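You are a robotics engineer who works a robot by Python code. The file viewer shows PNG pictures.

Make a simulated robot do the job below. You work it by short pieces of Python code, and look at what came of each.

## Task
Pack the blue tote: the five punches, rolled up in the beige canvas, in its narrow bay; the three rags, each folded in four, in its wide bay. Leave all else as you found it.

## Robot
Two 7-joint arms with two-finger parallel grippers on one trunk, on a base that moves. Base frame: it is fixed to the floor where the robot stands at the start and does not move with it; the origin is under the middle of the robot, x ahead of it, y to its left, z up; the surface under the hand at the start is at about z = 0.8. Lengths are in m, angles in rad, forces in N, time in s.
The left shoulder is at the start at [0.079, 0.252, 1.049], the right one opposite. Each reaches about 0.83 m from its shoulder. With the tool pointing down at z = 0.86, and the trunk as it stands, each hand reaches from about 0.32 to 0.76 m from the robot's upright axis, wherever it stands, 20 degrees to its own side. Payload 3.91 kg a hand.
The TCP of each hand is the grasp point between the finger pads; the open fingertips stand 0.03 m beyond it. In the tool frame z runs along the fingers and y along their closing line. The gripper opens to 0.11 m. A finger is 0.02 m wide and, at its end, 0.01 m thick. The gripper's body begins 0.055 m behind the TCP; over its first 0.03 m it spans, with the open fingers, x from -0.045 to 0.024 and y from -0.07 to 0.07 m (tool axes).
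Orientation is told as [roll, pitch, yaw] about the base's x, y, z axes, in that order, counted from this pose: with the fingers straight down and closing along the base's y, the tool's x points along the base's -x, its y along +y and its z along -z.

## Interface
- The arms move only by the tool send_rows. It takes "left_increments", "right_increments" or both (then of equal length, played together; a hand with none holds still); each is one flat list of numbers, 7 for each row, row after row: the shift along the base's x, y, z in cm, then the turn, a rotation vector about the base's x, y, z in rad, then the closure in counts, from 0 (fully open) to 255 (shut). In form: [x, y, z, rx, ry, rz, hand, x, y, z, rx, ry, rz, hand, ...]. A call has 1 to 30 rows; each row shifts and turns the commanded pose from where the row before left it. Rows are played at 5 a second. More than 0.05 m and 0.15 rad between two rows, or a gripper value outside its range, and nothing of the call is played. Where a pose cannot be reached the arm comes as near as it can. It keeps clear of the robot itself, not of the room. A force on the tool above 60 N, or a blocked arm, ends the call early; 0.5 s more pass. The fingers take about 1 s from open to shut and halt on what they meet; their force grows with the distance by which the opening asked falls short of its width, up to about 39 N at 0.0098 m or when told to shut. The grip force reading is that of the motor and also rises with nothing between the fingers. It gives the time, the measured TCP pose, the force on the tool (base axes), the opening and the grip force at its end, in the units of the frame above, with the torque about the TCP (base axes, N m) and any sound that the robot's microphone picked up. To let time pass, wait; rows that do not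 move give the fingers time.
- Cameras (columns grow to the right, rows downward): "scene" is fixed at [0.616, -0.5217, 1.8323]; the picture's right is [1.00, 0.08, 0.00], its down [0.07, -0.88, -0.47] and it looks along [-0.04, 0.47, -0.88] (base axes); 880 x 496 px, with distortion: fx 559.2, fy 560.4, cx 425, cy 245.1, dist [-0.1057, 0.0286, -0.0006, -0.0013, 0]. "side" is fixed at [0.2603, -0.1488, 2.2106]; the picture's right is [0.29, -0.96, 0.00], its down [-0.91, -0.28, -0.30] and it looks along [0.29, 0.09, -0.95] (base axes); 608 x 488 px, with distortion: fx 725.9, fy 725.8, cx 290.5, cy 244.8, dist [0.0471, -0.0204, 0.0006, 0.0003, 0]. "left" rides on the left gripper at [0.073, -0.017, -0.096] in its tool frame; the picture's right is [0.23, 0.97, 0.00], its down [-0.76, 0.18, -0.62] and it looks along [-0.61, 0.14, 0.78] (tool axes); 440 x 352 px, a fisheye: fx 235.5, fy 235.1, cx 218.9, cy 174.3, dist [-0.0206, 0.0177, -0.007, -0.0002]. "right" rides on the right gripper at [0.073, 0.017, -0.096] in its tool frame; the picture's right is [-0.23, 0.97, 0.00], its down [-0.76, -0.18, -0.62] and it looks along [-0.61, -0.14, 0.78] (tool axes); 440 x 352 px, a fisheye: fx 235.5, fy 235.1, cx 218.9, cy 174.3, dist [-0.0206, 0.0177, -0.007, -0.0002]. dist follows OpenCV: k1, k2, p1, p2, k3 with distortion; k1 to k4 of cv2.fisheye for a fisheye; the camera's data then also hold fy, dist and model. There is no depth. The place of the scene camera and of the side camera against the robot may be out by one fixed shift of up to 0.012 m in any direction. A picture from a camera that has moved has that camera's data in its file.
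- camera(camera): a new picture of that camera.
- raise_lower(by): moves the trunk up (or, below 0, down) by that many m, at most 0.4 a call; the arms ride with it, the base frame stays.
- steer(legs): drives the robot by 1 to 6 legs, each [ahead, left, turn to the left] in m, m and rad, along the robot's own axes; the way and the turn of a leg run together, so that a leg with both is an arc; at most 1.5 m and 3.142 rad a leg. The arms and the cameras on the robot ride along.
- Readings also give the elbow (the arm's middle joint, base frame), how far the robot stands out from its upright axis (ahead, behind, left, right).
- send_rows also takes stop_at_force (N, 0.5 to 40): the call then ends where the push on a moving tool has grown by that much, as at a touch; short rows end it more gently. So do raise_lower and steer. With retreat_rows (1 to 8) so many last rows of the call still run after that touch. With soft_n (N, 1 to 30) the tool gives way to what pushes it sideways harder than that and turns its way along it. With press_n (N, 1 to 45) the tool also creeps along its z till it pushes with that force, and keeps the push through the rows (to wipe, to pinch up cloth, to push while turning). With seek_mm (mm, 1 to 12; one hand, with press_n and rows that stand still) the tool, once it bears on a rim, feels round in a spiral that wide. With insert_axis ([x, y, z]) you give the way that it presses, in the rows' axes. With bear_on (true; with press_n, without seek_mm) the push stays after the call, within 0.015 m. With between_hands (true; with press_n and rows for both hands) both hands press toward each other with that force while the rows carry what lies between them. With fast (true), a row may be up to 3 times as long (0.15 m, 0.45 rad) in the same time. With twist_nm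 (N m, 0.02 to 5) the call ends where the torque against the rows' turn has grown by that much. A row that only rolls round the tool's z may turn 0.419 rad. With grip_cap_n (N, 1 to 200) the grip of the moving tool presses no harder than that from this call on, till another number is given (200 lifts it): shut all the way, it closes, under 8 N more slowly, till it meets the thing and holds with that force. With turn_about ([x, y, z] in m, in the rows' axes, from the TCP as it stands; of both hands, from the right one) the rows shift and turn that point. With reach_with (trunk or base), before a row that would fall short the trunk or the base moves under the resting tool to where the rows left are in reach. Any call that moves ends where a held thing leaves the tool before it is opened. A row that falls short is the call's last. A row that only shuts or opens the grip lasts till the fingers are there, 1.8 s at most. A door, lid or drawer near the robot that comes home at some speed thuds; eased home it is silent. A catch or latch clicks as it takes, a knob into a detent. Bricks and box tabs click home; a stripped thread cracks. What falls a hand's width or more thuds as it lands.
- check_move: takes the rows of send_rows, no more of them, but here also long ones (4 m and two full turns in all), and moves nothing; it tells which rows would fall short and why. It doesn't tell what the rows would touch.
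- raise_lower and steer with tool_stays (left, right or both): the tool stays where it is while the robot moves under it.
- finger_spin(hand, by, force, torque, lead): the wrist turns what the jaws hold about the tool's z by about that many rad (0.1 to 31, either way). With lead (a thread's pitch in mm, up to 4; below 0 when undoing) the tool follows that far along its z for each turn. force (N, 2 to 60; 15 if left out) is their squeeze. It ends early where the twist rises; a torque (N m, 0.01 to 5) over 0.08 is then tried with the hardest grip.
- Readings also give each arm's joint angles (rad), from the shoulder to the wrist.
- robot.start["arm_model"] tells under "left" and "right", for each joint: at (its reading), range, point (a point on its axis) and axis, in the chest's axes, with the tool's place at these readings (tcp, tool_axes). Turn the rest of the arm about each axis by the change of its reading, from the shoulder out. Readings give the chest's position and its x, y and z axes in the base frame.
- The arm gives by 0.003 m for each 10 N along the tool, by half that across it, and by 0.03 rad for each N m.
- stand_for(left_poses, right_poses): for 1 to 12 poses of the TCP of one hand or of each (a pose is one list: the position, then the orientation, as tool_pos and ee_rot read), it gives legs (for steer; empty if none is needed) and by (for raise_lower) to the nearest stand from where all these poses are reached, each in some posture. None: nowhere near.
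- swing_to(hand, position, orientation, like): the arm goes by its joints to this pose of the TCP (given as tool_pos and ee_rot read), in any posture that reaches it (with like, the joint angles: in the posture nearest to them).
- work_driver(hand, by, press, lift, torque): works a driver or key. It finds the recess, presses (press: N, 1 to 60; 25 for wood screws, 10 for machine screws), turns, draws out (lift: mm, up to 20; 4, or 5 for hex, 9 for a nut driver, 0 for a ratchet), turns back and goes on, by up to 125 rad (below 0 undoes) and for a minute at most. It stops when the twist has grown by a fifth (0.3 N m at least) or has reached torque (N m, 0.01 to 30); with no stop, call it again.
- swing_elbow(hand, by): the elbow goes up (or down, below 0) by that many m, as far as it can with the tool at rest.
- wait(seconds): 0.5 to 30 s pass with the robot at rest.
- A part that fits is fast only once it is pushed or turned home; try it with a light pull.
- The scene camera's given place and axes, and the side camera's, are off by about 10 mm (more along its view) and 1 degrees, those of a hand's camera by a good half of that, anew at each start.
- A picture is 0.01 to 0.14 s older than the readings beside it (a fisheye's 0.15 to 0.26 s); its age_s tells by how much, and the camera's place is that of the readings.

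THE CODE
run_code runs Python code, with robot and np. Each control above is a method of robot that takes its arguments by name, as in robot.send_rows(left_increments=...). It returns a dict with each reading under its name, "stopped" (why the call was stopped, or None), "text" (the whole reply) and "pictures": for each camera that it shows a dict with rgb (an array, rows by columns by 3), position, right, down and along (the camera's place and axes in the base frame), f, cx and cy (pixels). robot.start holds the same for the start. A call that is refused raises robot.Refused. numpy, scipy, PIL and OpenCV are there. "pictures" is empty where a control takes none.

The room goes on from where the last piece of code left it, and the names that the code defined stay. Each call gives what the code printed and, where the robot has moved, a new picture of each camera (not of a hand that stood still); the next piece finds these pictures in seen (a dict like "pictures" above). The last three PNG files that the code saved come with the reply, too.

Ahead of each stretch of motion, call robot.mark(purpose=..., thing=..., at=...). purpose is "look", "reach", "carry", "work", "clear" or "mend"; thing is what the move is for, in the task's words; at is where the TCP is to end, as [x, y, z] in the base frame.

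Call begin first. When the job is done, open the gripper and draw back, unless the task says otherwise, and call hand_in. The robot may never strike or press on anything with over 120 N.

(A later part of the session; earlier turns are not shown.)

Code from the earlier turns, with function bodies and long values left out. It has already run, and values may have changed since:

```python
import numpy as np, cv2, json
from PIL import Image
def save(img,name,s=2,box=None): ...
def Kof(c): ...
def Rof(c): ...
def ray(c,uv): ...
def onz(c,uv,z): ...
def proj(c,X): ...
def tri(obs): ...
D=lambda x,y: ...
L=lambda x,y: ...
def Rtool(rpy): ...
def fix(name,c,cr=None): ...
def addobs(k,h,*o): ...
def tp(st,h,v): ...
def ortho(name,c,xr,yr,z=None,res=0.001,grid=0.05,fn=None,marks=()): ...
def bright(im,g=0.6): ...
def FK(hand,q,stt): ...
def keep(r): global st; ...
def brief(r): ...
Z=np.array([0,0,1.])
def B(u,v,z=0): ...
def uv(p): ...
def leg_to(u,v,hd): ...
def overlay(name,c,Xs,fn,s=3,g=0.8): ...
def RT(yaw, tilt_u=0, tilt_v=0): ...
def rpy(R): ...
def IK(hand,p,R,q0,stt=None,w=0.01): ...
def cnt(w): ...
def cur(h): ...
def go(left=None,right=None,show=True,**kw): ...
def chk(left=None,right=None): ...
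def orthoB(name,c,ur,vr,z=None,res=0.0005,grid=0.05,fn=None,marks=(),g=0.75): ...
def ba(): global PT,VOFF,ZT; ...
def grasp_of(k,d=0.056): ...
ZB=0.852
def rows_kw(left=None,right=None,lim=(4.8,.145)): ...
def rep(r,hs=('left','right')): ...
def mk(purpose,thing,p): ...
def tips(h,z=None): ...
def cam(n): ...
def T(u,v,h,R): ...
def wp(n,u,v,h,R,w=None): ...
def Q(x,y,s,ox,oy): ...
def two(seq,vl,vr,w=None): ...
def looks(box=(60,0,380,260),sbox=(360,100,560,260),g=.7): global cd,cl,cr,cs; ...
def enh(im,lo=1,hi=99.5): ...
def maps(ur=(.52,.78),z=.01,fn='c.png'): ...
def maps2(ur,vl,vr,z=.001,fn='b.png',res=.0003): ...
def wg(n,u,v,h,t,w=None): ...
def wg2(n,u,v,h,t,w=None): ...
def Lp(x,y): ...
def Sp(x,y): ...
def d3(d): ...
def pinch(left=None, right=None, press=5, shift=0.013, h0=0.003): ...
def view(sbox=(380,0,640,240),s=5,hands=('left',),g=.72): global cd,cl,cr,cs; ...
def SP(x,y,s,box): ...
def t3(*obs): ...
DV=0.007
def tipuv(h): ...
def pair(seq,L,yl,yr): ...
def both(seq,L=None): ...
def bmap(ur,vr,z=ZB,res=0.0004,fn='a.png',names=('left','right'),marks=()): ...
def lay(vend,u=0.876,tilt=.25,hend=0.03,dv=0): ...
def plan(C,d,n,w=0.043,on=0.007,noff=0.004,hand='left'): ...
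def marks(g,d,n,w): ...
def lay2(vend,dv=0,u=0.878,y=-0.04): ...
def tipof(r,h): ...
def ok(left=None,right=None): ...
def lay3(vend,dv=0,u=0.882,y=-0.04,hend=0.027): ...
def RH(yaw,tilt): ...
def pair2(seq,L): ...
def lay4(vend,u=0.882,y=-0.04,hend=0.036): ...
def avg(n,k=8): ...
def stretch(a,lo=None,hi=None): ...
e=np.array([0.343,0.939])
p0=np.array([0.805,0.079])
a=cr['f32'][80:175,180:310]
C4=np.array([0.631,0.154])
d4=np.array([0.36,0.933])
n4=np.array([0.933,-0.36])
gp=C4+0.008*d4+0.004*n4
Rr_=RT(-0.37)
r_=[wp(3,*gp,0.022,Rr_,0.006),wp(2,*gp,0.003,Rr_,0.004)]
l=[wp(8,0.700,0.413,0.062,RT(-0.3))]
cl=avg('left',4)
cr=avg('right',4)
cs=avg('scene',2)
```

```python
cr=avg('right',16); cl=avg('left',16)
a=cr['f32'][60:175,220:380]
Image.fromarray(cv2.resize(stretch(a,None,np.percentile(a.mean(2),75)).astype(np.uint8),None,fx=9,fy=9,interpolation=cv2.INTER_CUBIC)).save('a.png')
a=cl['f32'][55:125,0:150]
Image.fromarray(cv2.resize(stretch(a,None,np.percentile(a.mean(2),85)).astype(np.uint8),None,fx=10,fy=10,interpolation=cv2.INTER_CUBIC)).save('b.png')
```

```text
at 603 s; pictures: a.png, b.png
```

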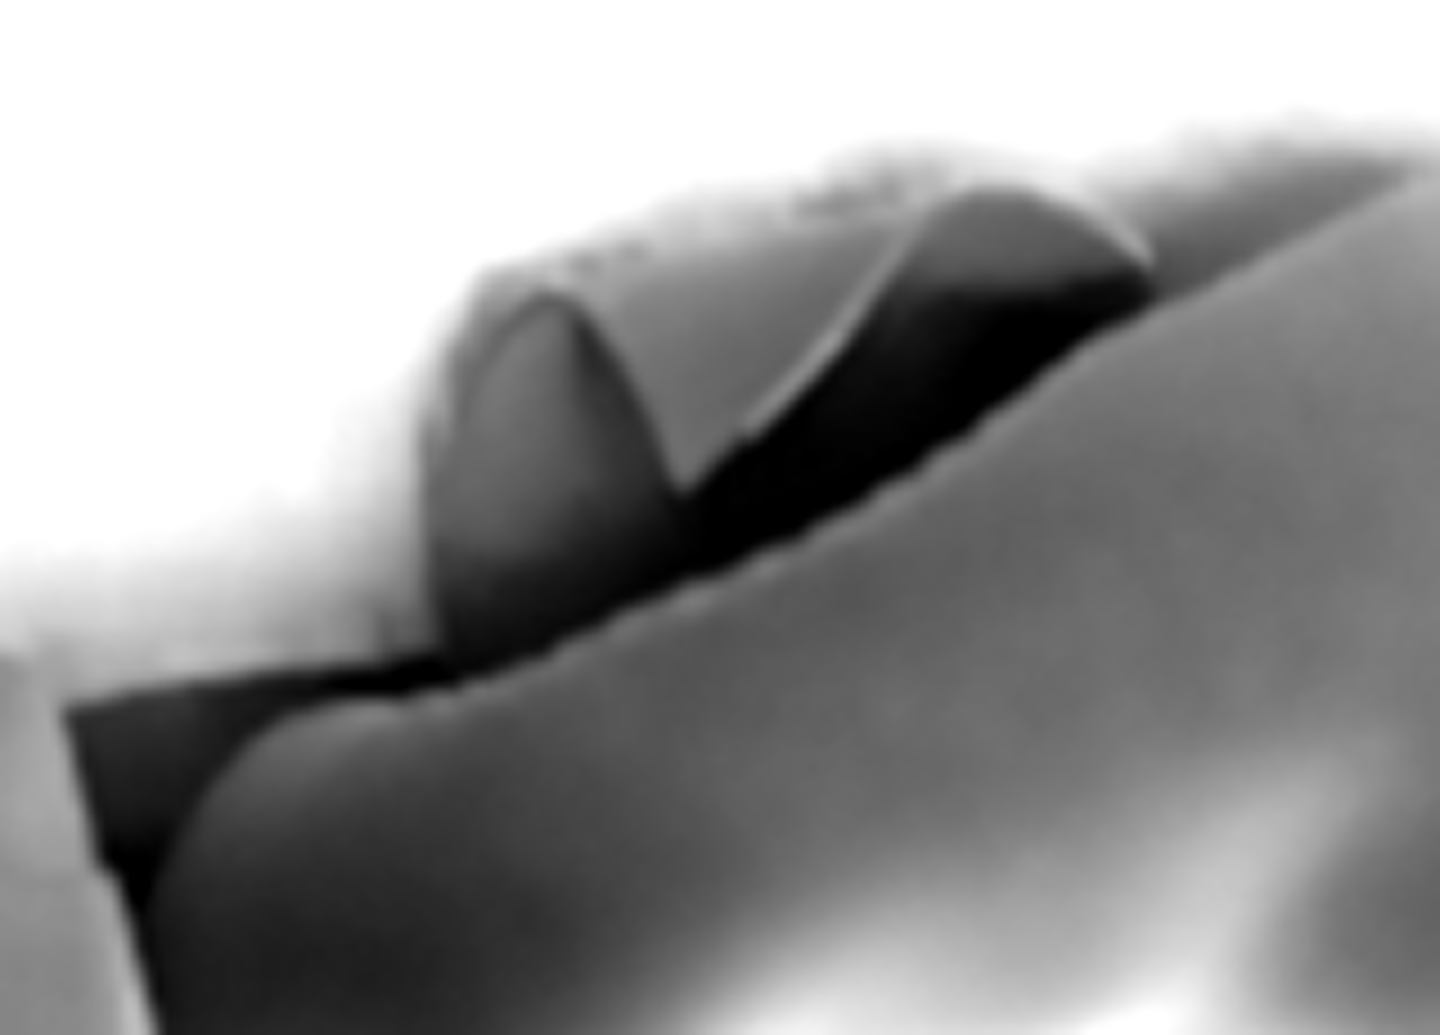

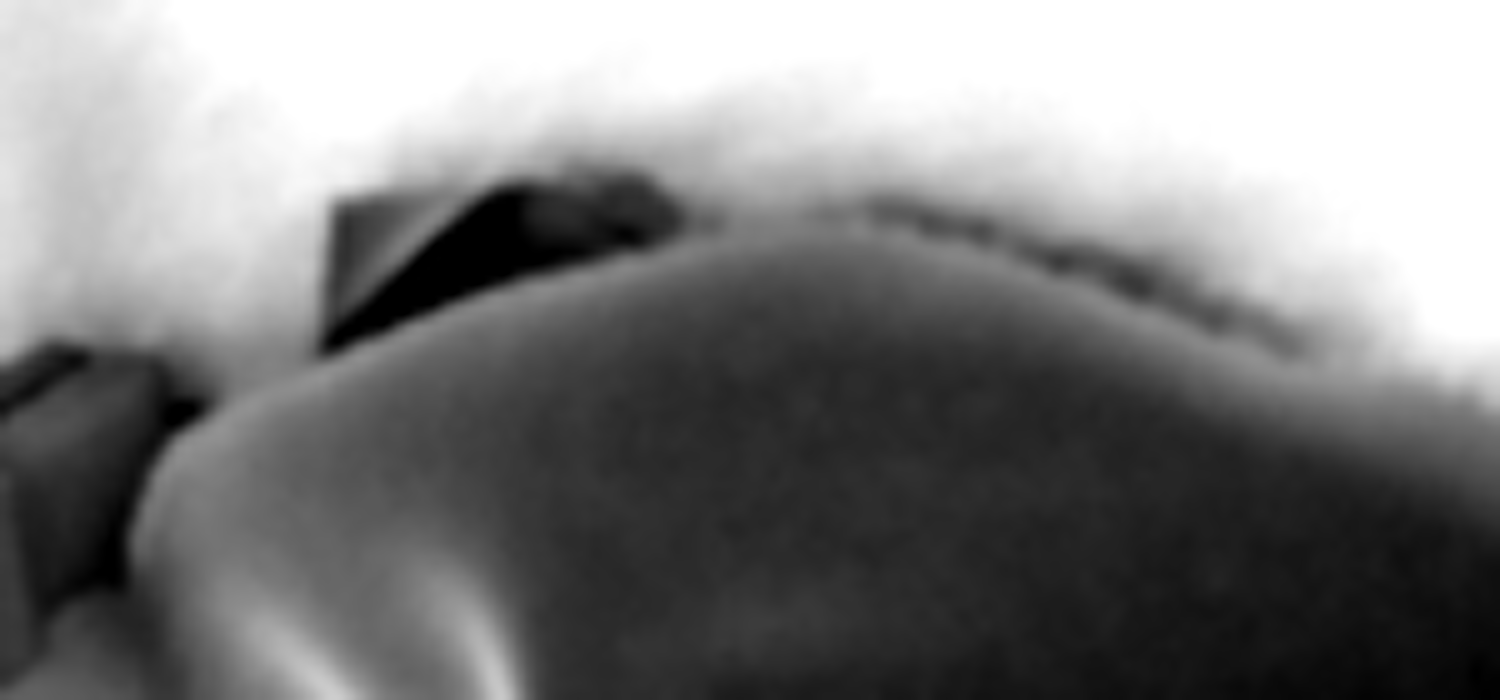

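```python
P4=lambda d,n: C4+d*d4+n*n4
l=[wp(3,0.690,0.393,0.030,RT(-0.32))]
r_=[wp(1,*P4(0.008,0.002),0.0045,Rr_),wp(3,*P4(0.024,-0.006),0.0035,Rr_,0.036),wp(3,*P4(0.024,0.020),0.0032,Rr_),wp(2,*P4(0.024,0.003),0.005,Rr_)]
if ok(l,r_):
    mk('mend','the grey rag',r_[-1][1]); r=go(left=l,show=False); r=go(right=r_)
    print(tipuv('left'),tipuv('right'))
cl=avg('left',4);cr=avg('right',6)
save(np.vstack([bright(cl['rgb'],.55)[:230],bright(cr['rgb'],.55)[:260]]),'a.png',2.6)
bmap((0.59,0.73),(0.08,0.30),z=ZB+.001,res=0.00022,fn='b.png',marks=marks(P4(0.024,0.003),d4,n4,0.036))
```

```text
t 606.7 stopped: None
  right uvz [0.6428 0.1729 0.8831] rpy [-0.002, 0.0, -0.274] w 0.0359 gf 0.1 F [1.0, 0.0, 4.8] T [0.08, -0.05, 0.01] q [1.499, -0.059, -1.742, 1.415, -1.838, 1.382, -1.239]
[0.6898 0.3932 0.0302] [0.6427 0.1728 0.0011]
at 607 s; pictures: scene, right, left, side, a.png, b.png
```

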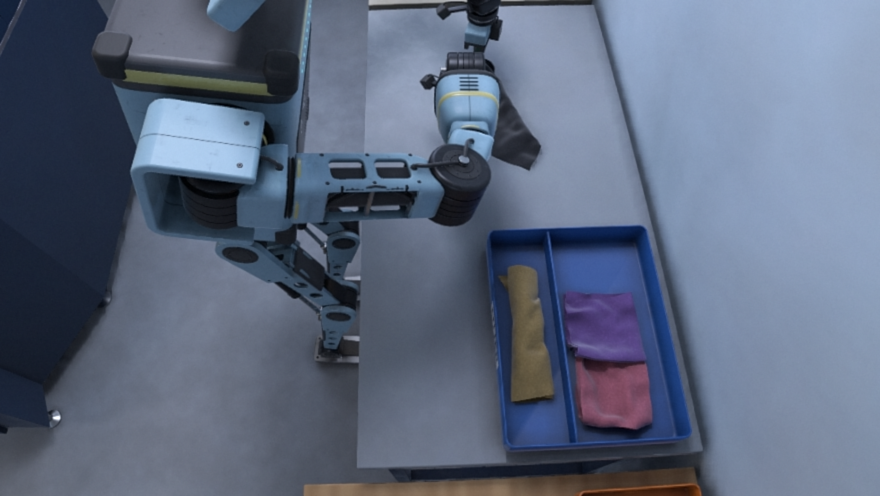

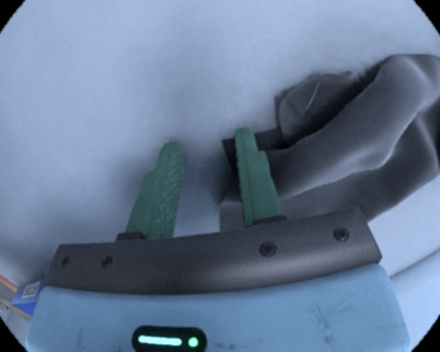

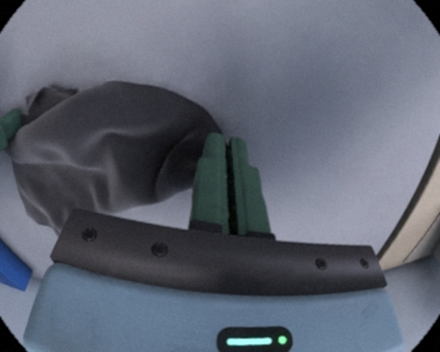

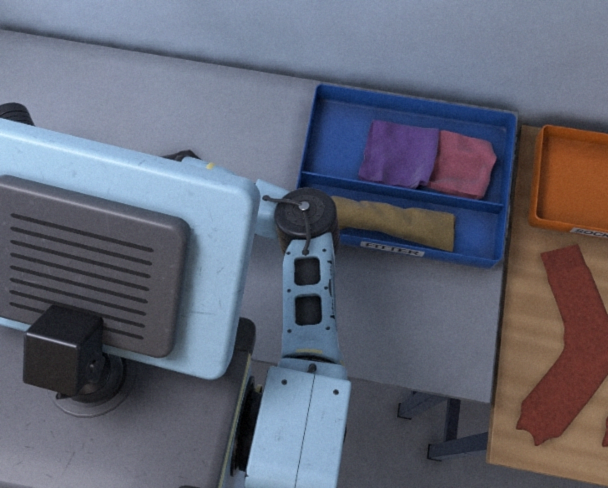

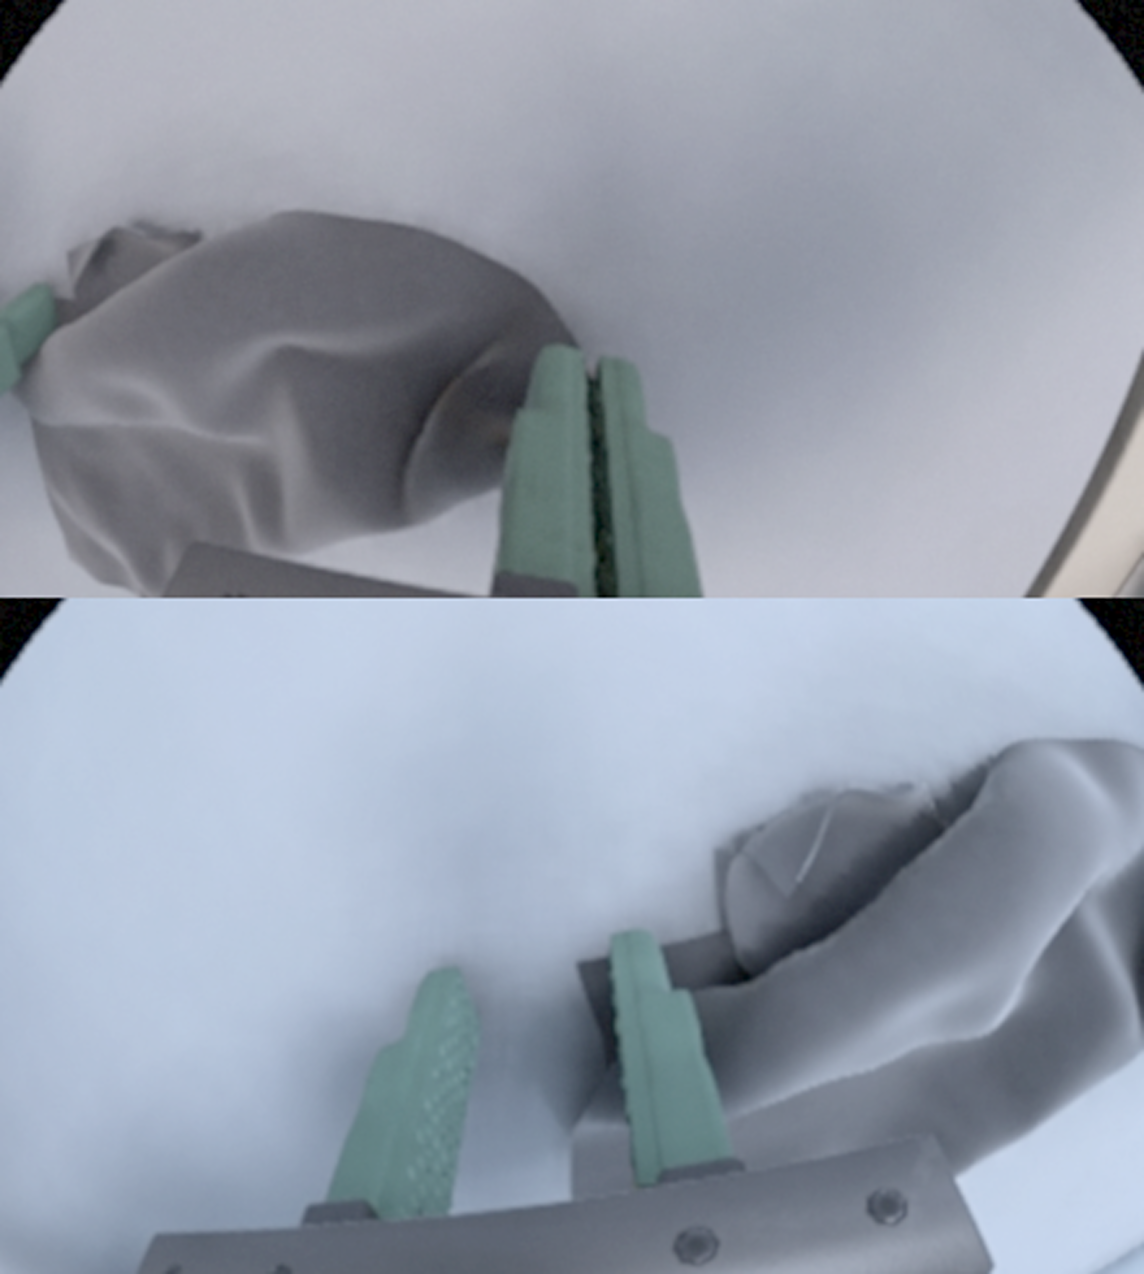

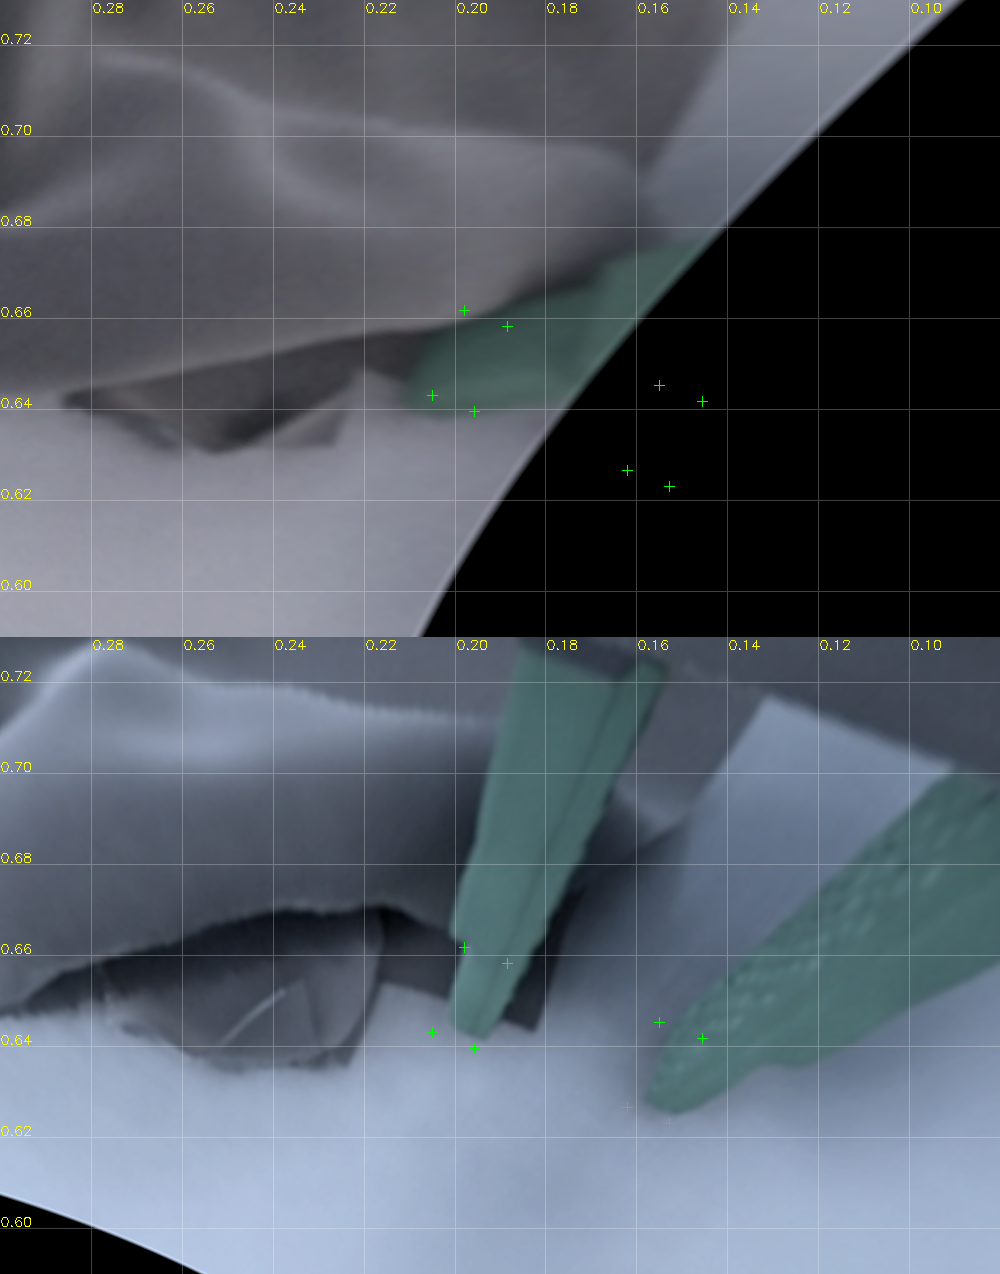

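```python
pr=cur('right')[0]; sh=-0.055*d4-0.018*n4
l=[wp(4,0.680,0.370,0.030,RT(-0.32))]
r_=[(4,pr+d3(sh),Rr_,None)]
Cn=np.array([0.6435,0.182])+sh
g=Cn+d4*(0.006+0.019)+n4*0.003
r2=[(2,pr+d3(sh)+0.02*Z,Rr_,None),wp(3,*g,0.026,Rr_,0.038)]
if ok(l,r_):
    mk('mend','the grey rag',r2[-1][1]); r=go(l,r_+r2)
    print(tipuv('left'),tipuv('right'),g)
cl=avg('left',4);cr=avg('right',6)
save(np.vstack([bright(cl['rgb'],.55)[:230],bright(cr['rgb'],.55)[:260]]),'a.png',2.6)
bmap((0.58,0.72),(0.08,0.30),z=ZB+.001,res=0.00022,fn='b.png',marks=marks(g,d4,n4,0.038))
```

```text
t 609.3 stopped: None
  left uvz [0.6801 0.3697 0.9125] rpy [0.0, 0.0, -0.216] w 0.0023 gf 39.3 F [-0.2, 0.4, -0.1] T [-0.06, -0.01, 0.01] q [1.904, 0.925, -2.15, 1.909, -1.674, 1.089, -2.47]
  right uvz [0.6177 0.1596 0.9059] rpy [-0.009, 0.004, -0.265] w 0.0387 gf 0.1 F [0.1, -0.1, 0.1] T [0.0, 0.02, 0.03] q [1.534, -0.009, -1.731, 1.578, -1.826, 1.426, -1.148]
[0.6801 0.3697 0.0305] [0.6175 0.1594 0.0239] [0.6187 0.1594]
at 609 s; pictures: scene, right, left, side, a.png, b.png
```

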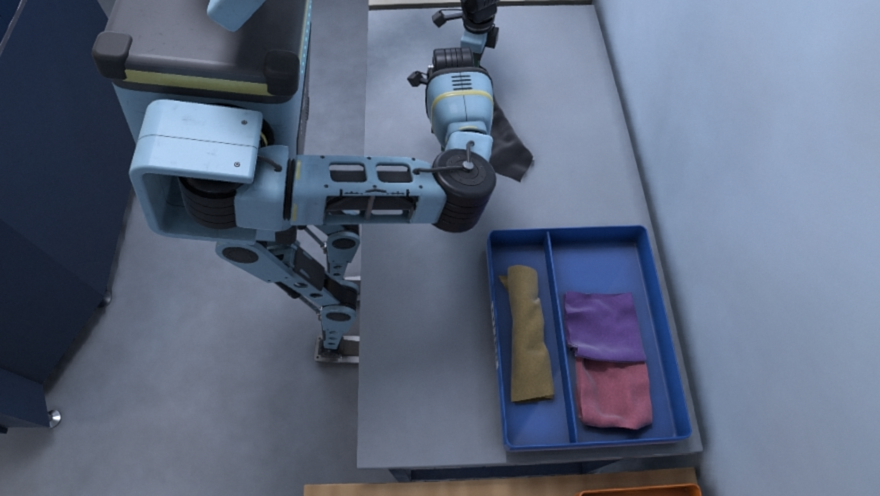

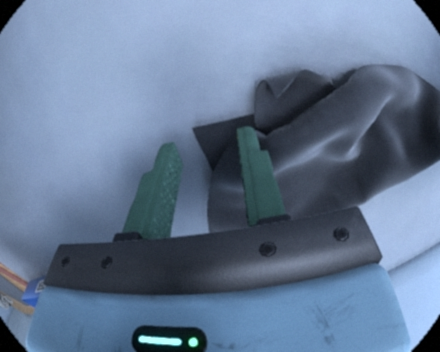

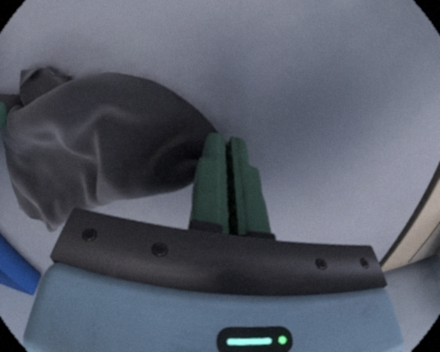

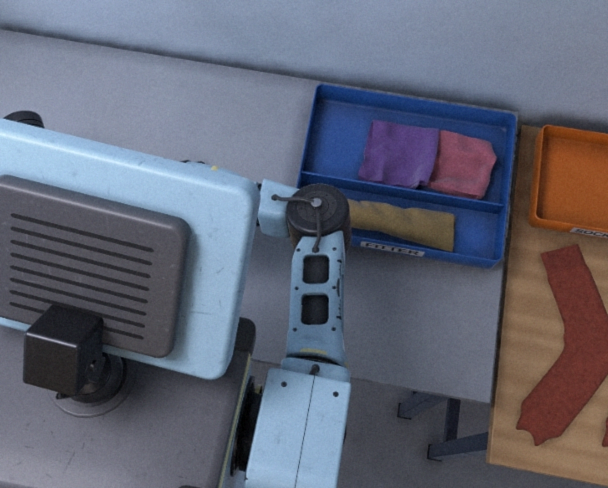

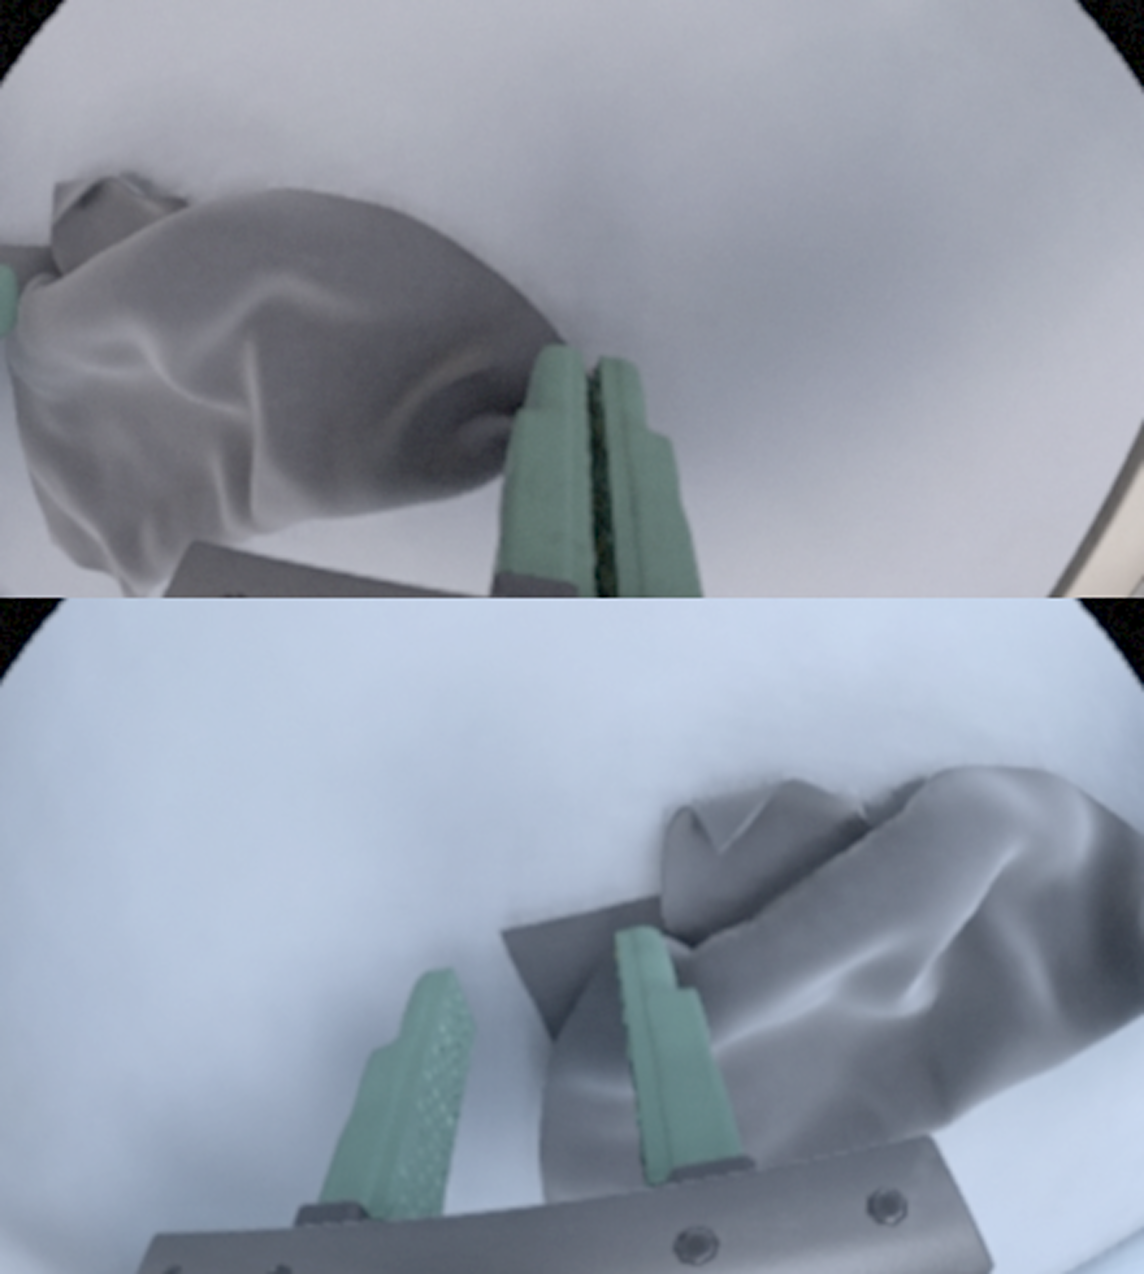

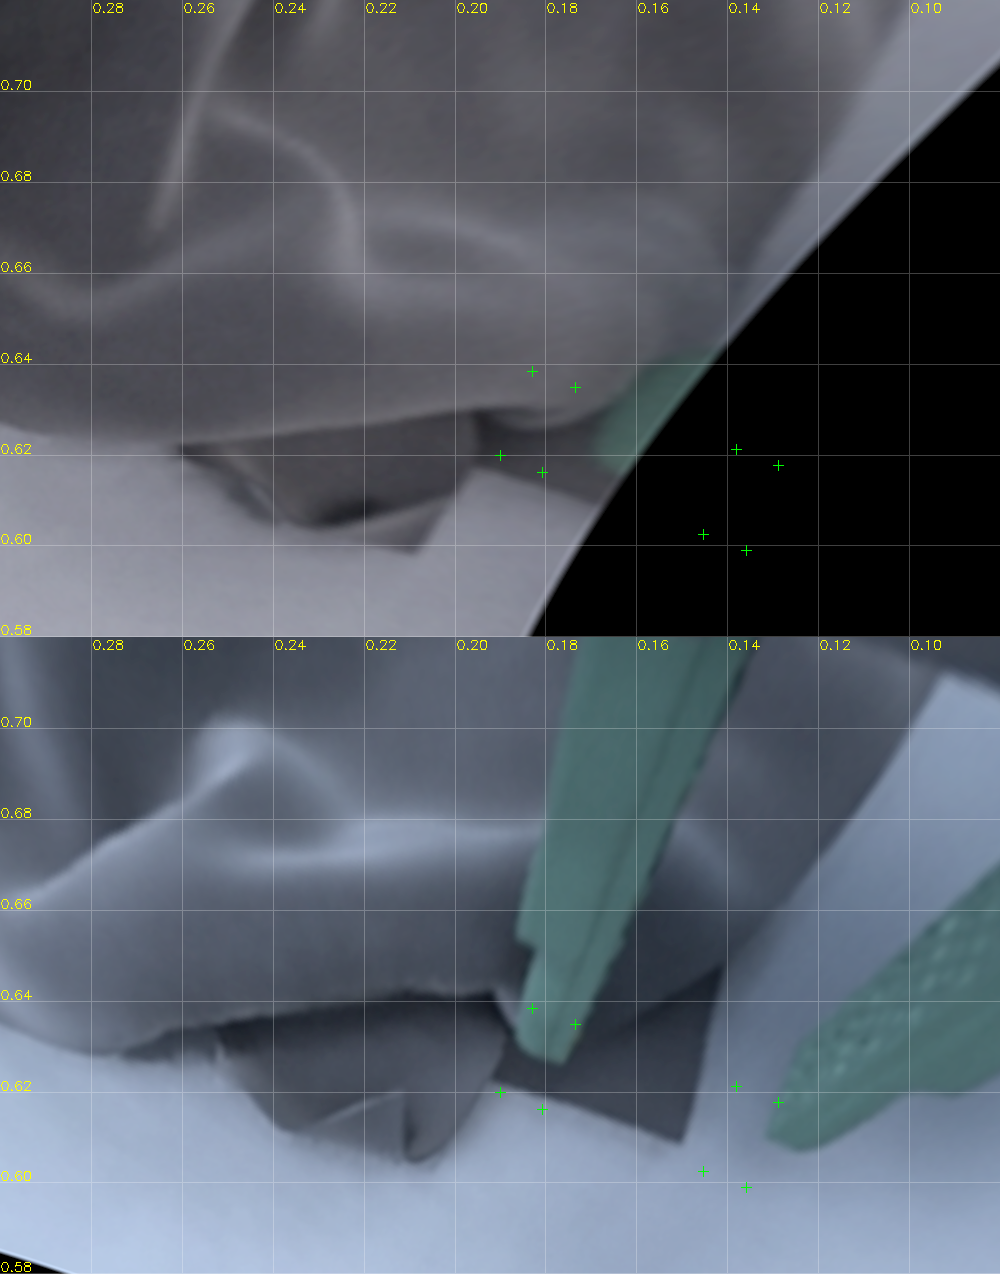

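```python
C4=np.array([0.609,0.150]); d4=np.array([0.296,0.955]); n4=np.array([0.955,-0.296]); Rr_=RT(-0.31)
r_=[wp(3,*P4(0.0195,-0.008),0.005,Rr_,0.030),wp(2,*P4(0.0195,0.002),0.0035,Rr_)]
if ok(right=r_):
    mk('mend','the grey rag',r_[-1][1]); r=go(right=r_)
    print(tipuv('right'))
cl=avg('left',4);cr=avg('right',6)
save(np.vstack([bright(cl['rgb'],.55)[:230],bright(cr['rgb'],.55)[:260]]),'a.png',2.6)
save(bright(cr['rgb'],.5),'b.png',8,box=(140,70,320,210))
```

```text
t 610.9 stopped: None
  right uvz [0.6171 0.168  0.8857] rpy [0.0, -0.002, -0.211] w 0.0299 gf 0.0 F [-0.6, 0.2, 0.1] T [-0.02, -0.05, 0.03] q [1.506, -0.037, -1.761, 1.531, -1.855, 1.388, -1.208]
[0.6171 0.168  0.0037]
at 611 s; pictures: scene, right, side, a.png, b.png
```

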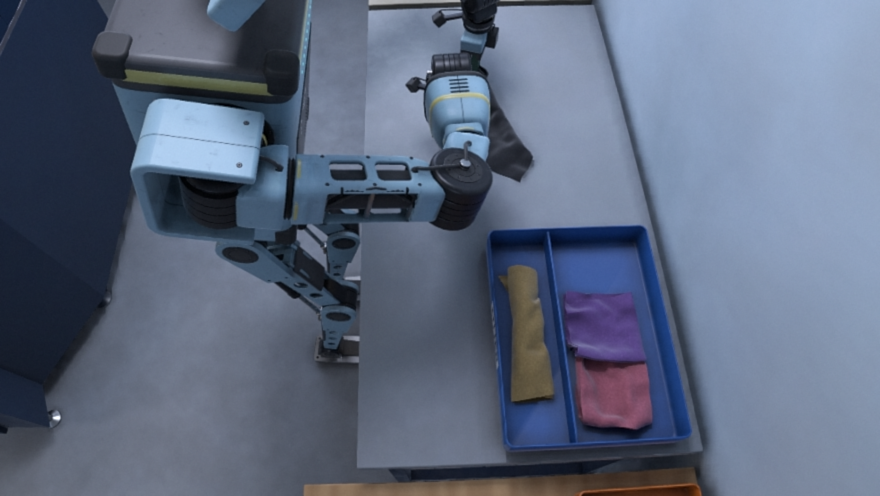

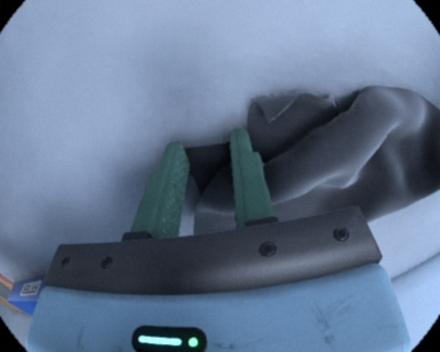

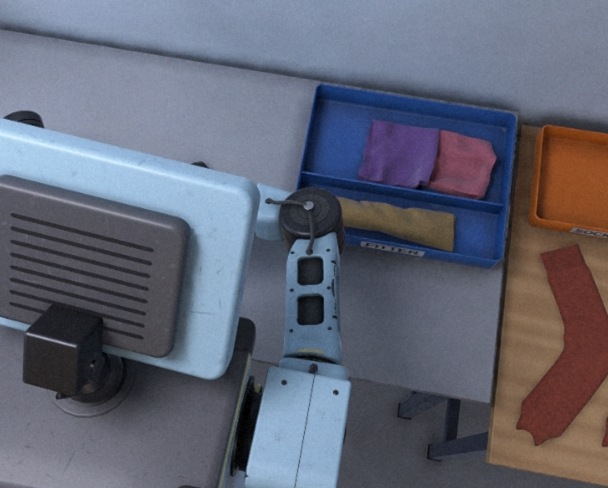

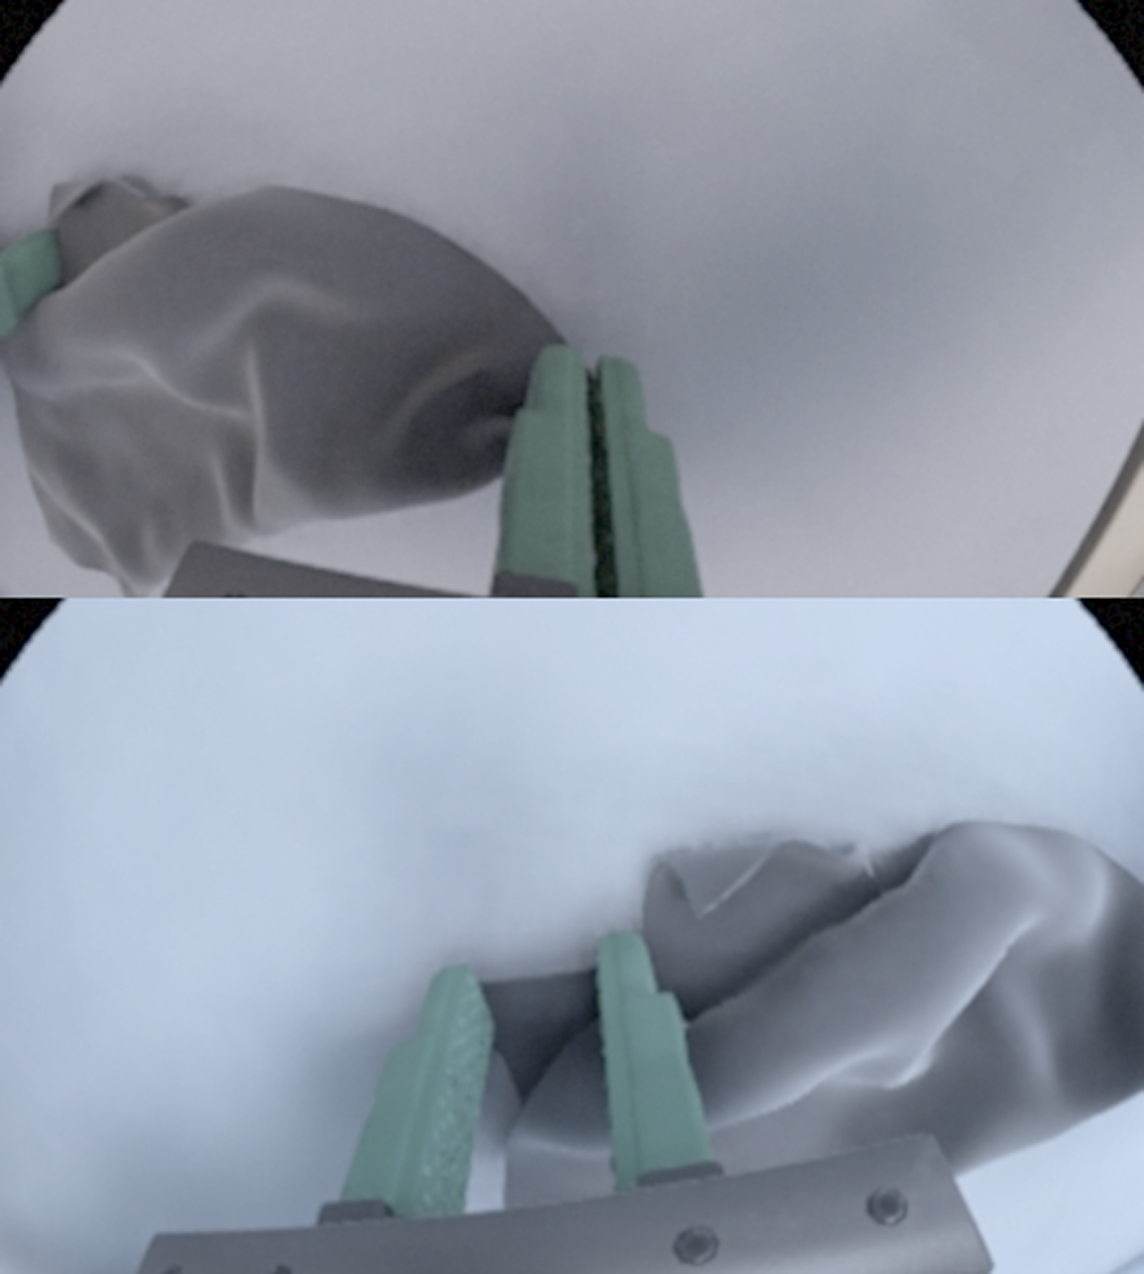

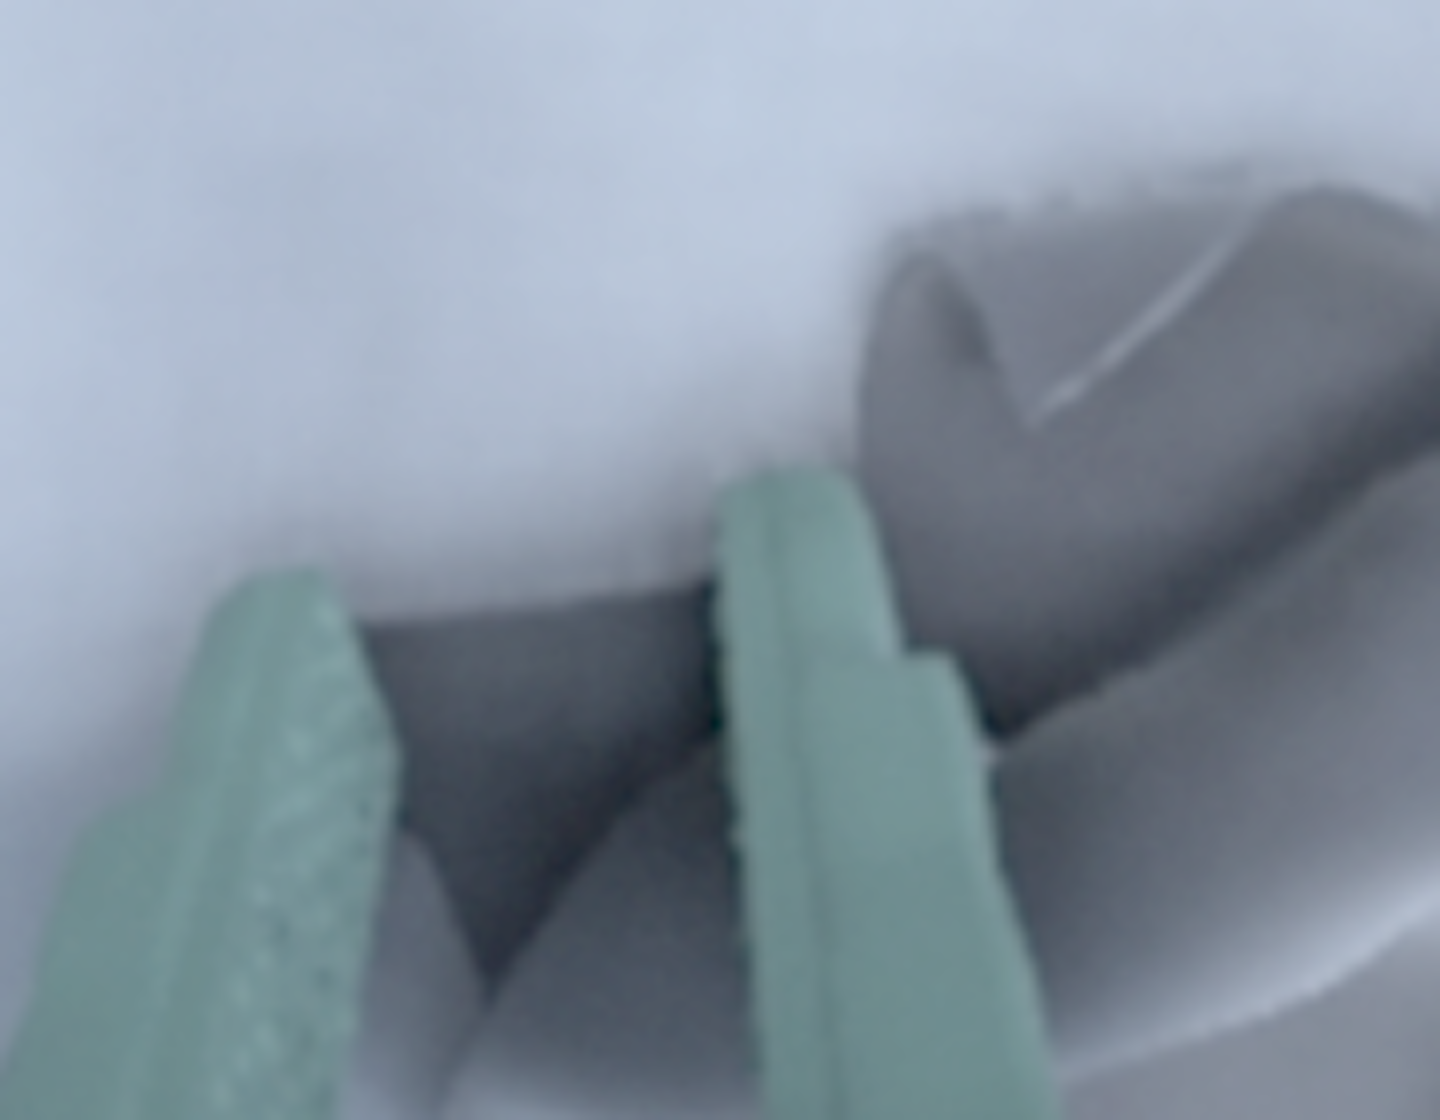

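```python
mk('mend','the grey rag',T(*P4(0.032,0.002),0.002,Rr_))
r=go(right=[(3,None,None,None)],press_n=7,show=False)
r=go(right=[(4,cur('right')[0]+.012*d3(d4),None,0.0),(2,None,None,None)],press_n=7)
print(tipuv('left'),tipuv('right'))
if r['right_width']>0.001:
    l=[wp(3,0.675,0.372,0.09,RT(-0.6)),wp(4,0.63,0.335,0.20,RT(-1.1)),wp(4,0.56,0.275,0.285,RT(-1.5))]
    r_=[wp(3,0.615,0.175,0.075,RT(-0.3)),wp(4,0.59,0.125,0.205,RT(-0.15)),wp(4,0.56,0.057,0.305,RT(0.0))]
    if ok(l,r_):
        mk('mend','the grey rag',r_[-1][1]); r=go(l,r_)
cl=avg('left',2);cr=avg('right',2);cs=cam('scene')
save(np.vstack([bright(cl['rgb'],.55)[:260],bright(cr['rgb'],.55)[:260]]),'a.png',2.3)
```

```text
t 618.0 stopped: None
  right uvz [0.6206 0.1798 0.8834] rpy [0.005, -0.006, -0.213] w 0.0 gf 15.4 F [-0.5, -1.6, 7.0] T [0.05, -0.04, 0.02] q [1.501, -0.072, -1.761, 1.477, -1.855, 1.379, -1.222]
[0.6798 0.3699 0.0305] [0.6208 0.1799 0.0014]
at 618 s; pictures: scene, right, side, a.png
```

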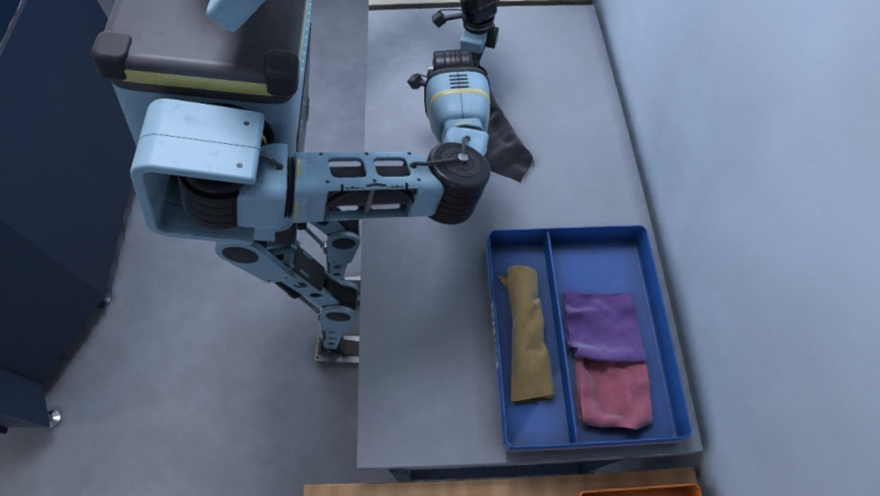

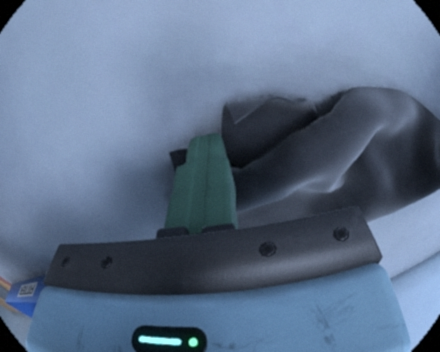

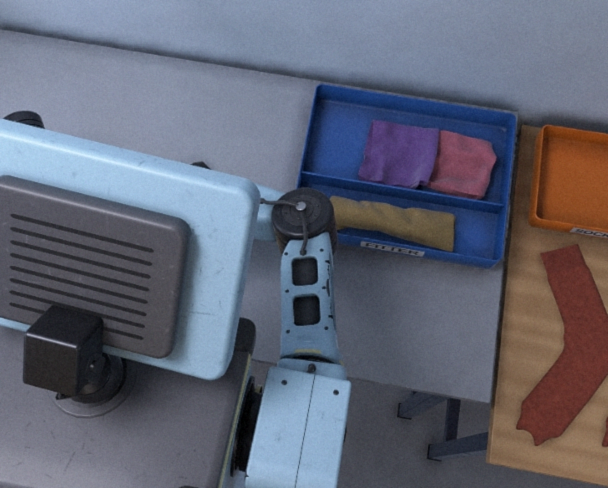

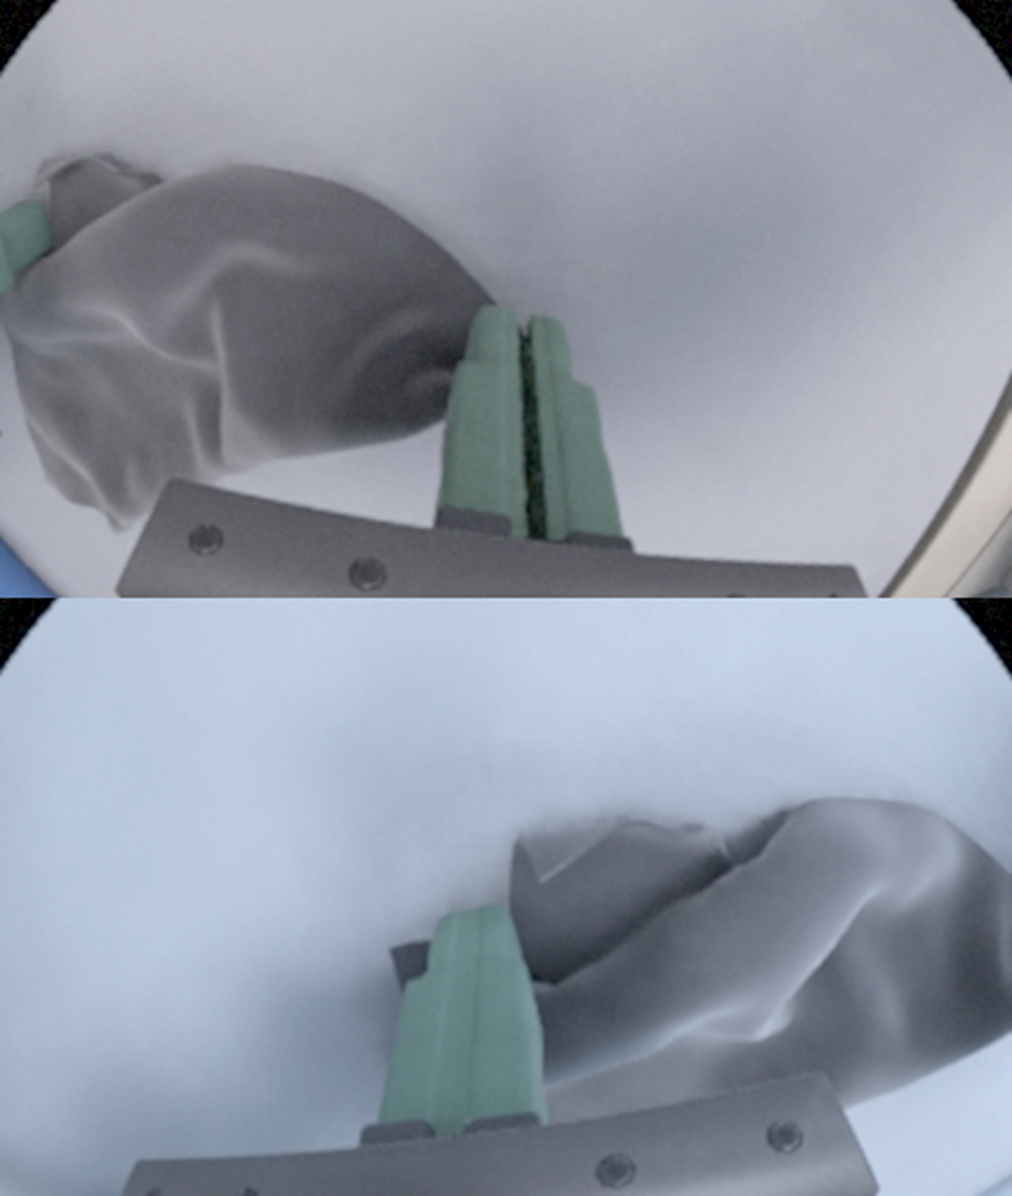

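```python
cl=avg('left',8);cr=avg('right',8)
bmap((0.58,0.68),(0.14,0.30),z=ZB+.002,res=0.00016,fn='a.png')
save(bright(cr['rgb'],.5),'b.png',10,box=(205,75,345,185))
for (u_,v_,y_) in [(0.615,0.225,-0.85),(0.615,0.225,-0.5),(0.615,0.21,-0.85)]:
    print(u_,v_,y_,ok(right=[wp(3,0.615,0.18,0.04,RT(-0.4)),wp(5,u_,v_,0.03,RT(y_),0.043),wp(2,u_,v_,0.0,RT(y_))]))
```

```text
0.615 0.225 -0.85 True
0.615 0.225 -0.5 True
0.615 0.21 -0.85 True
at 618 s; pictures: scene, side, a.png, b.png
```

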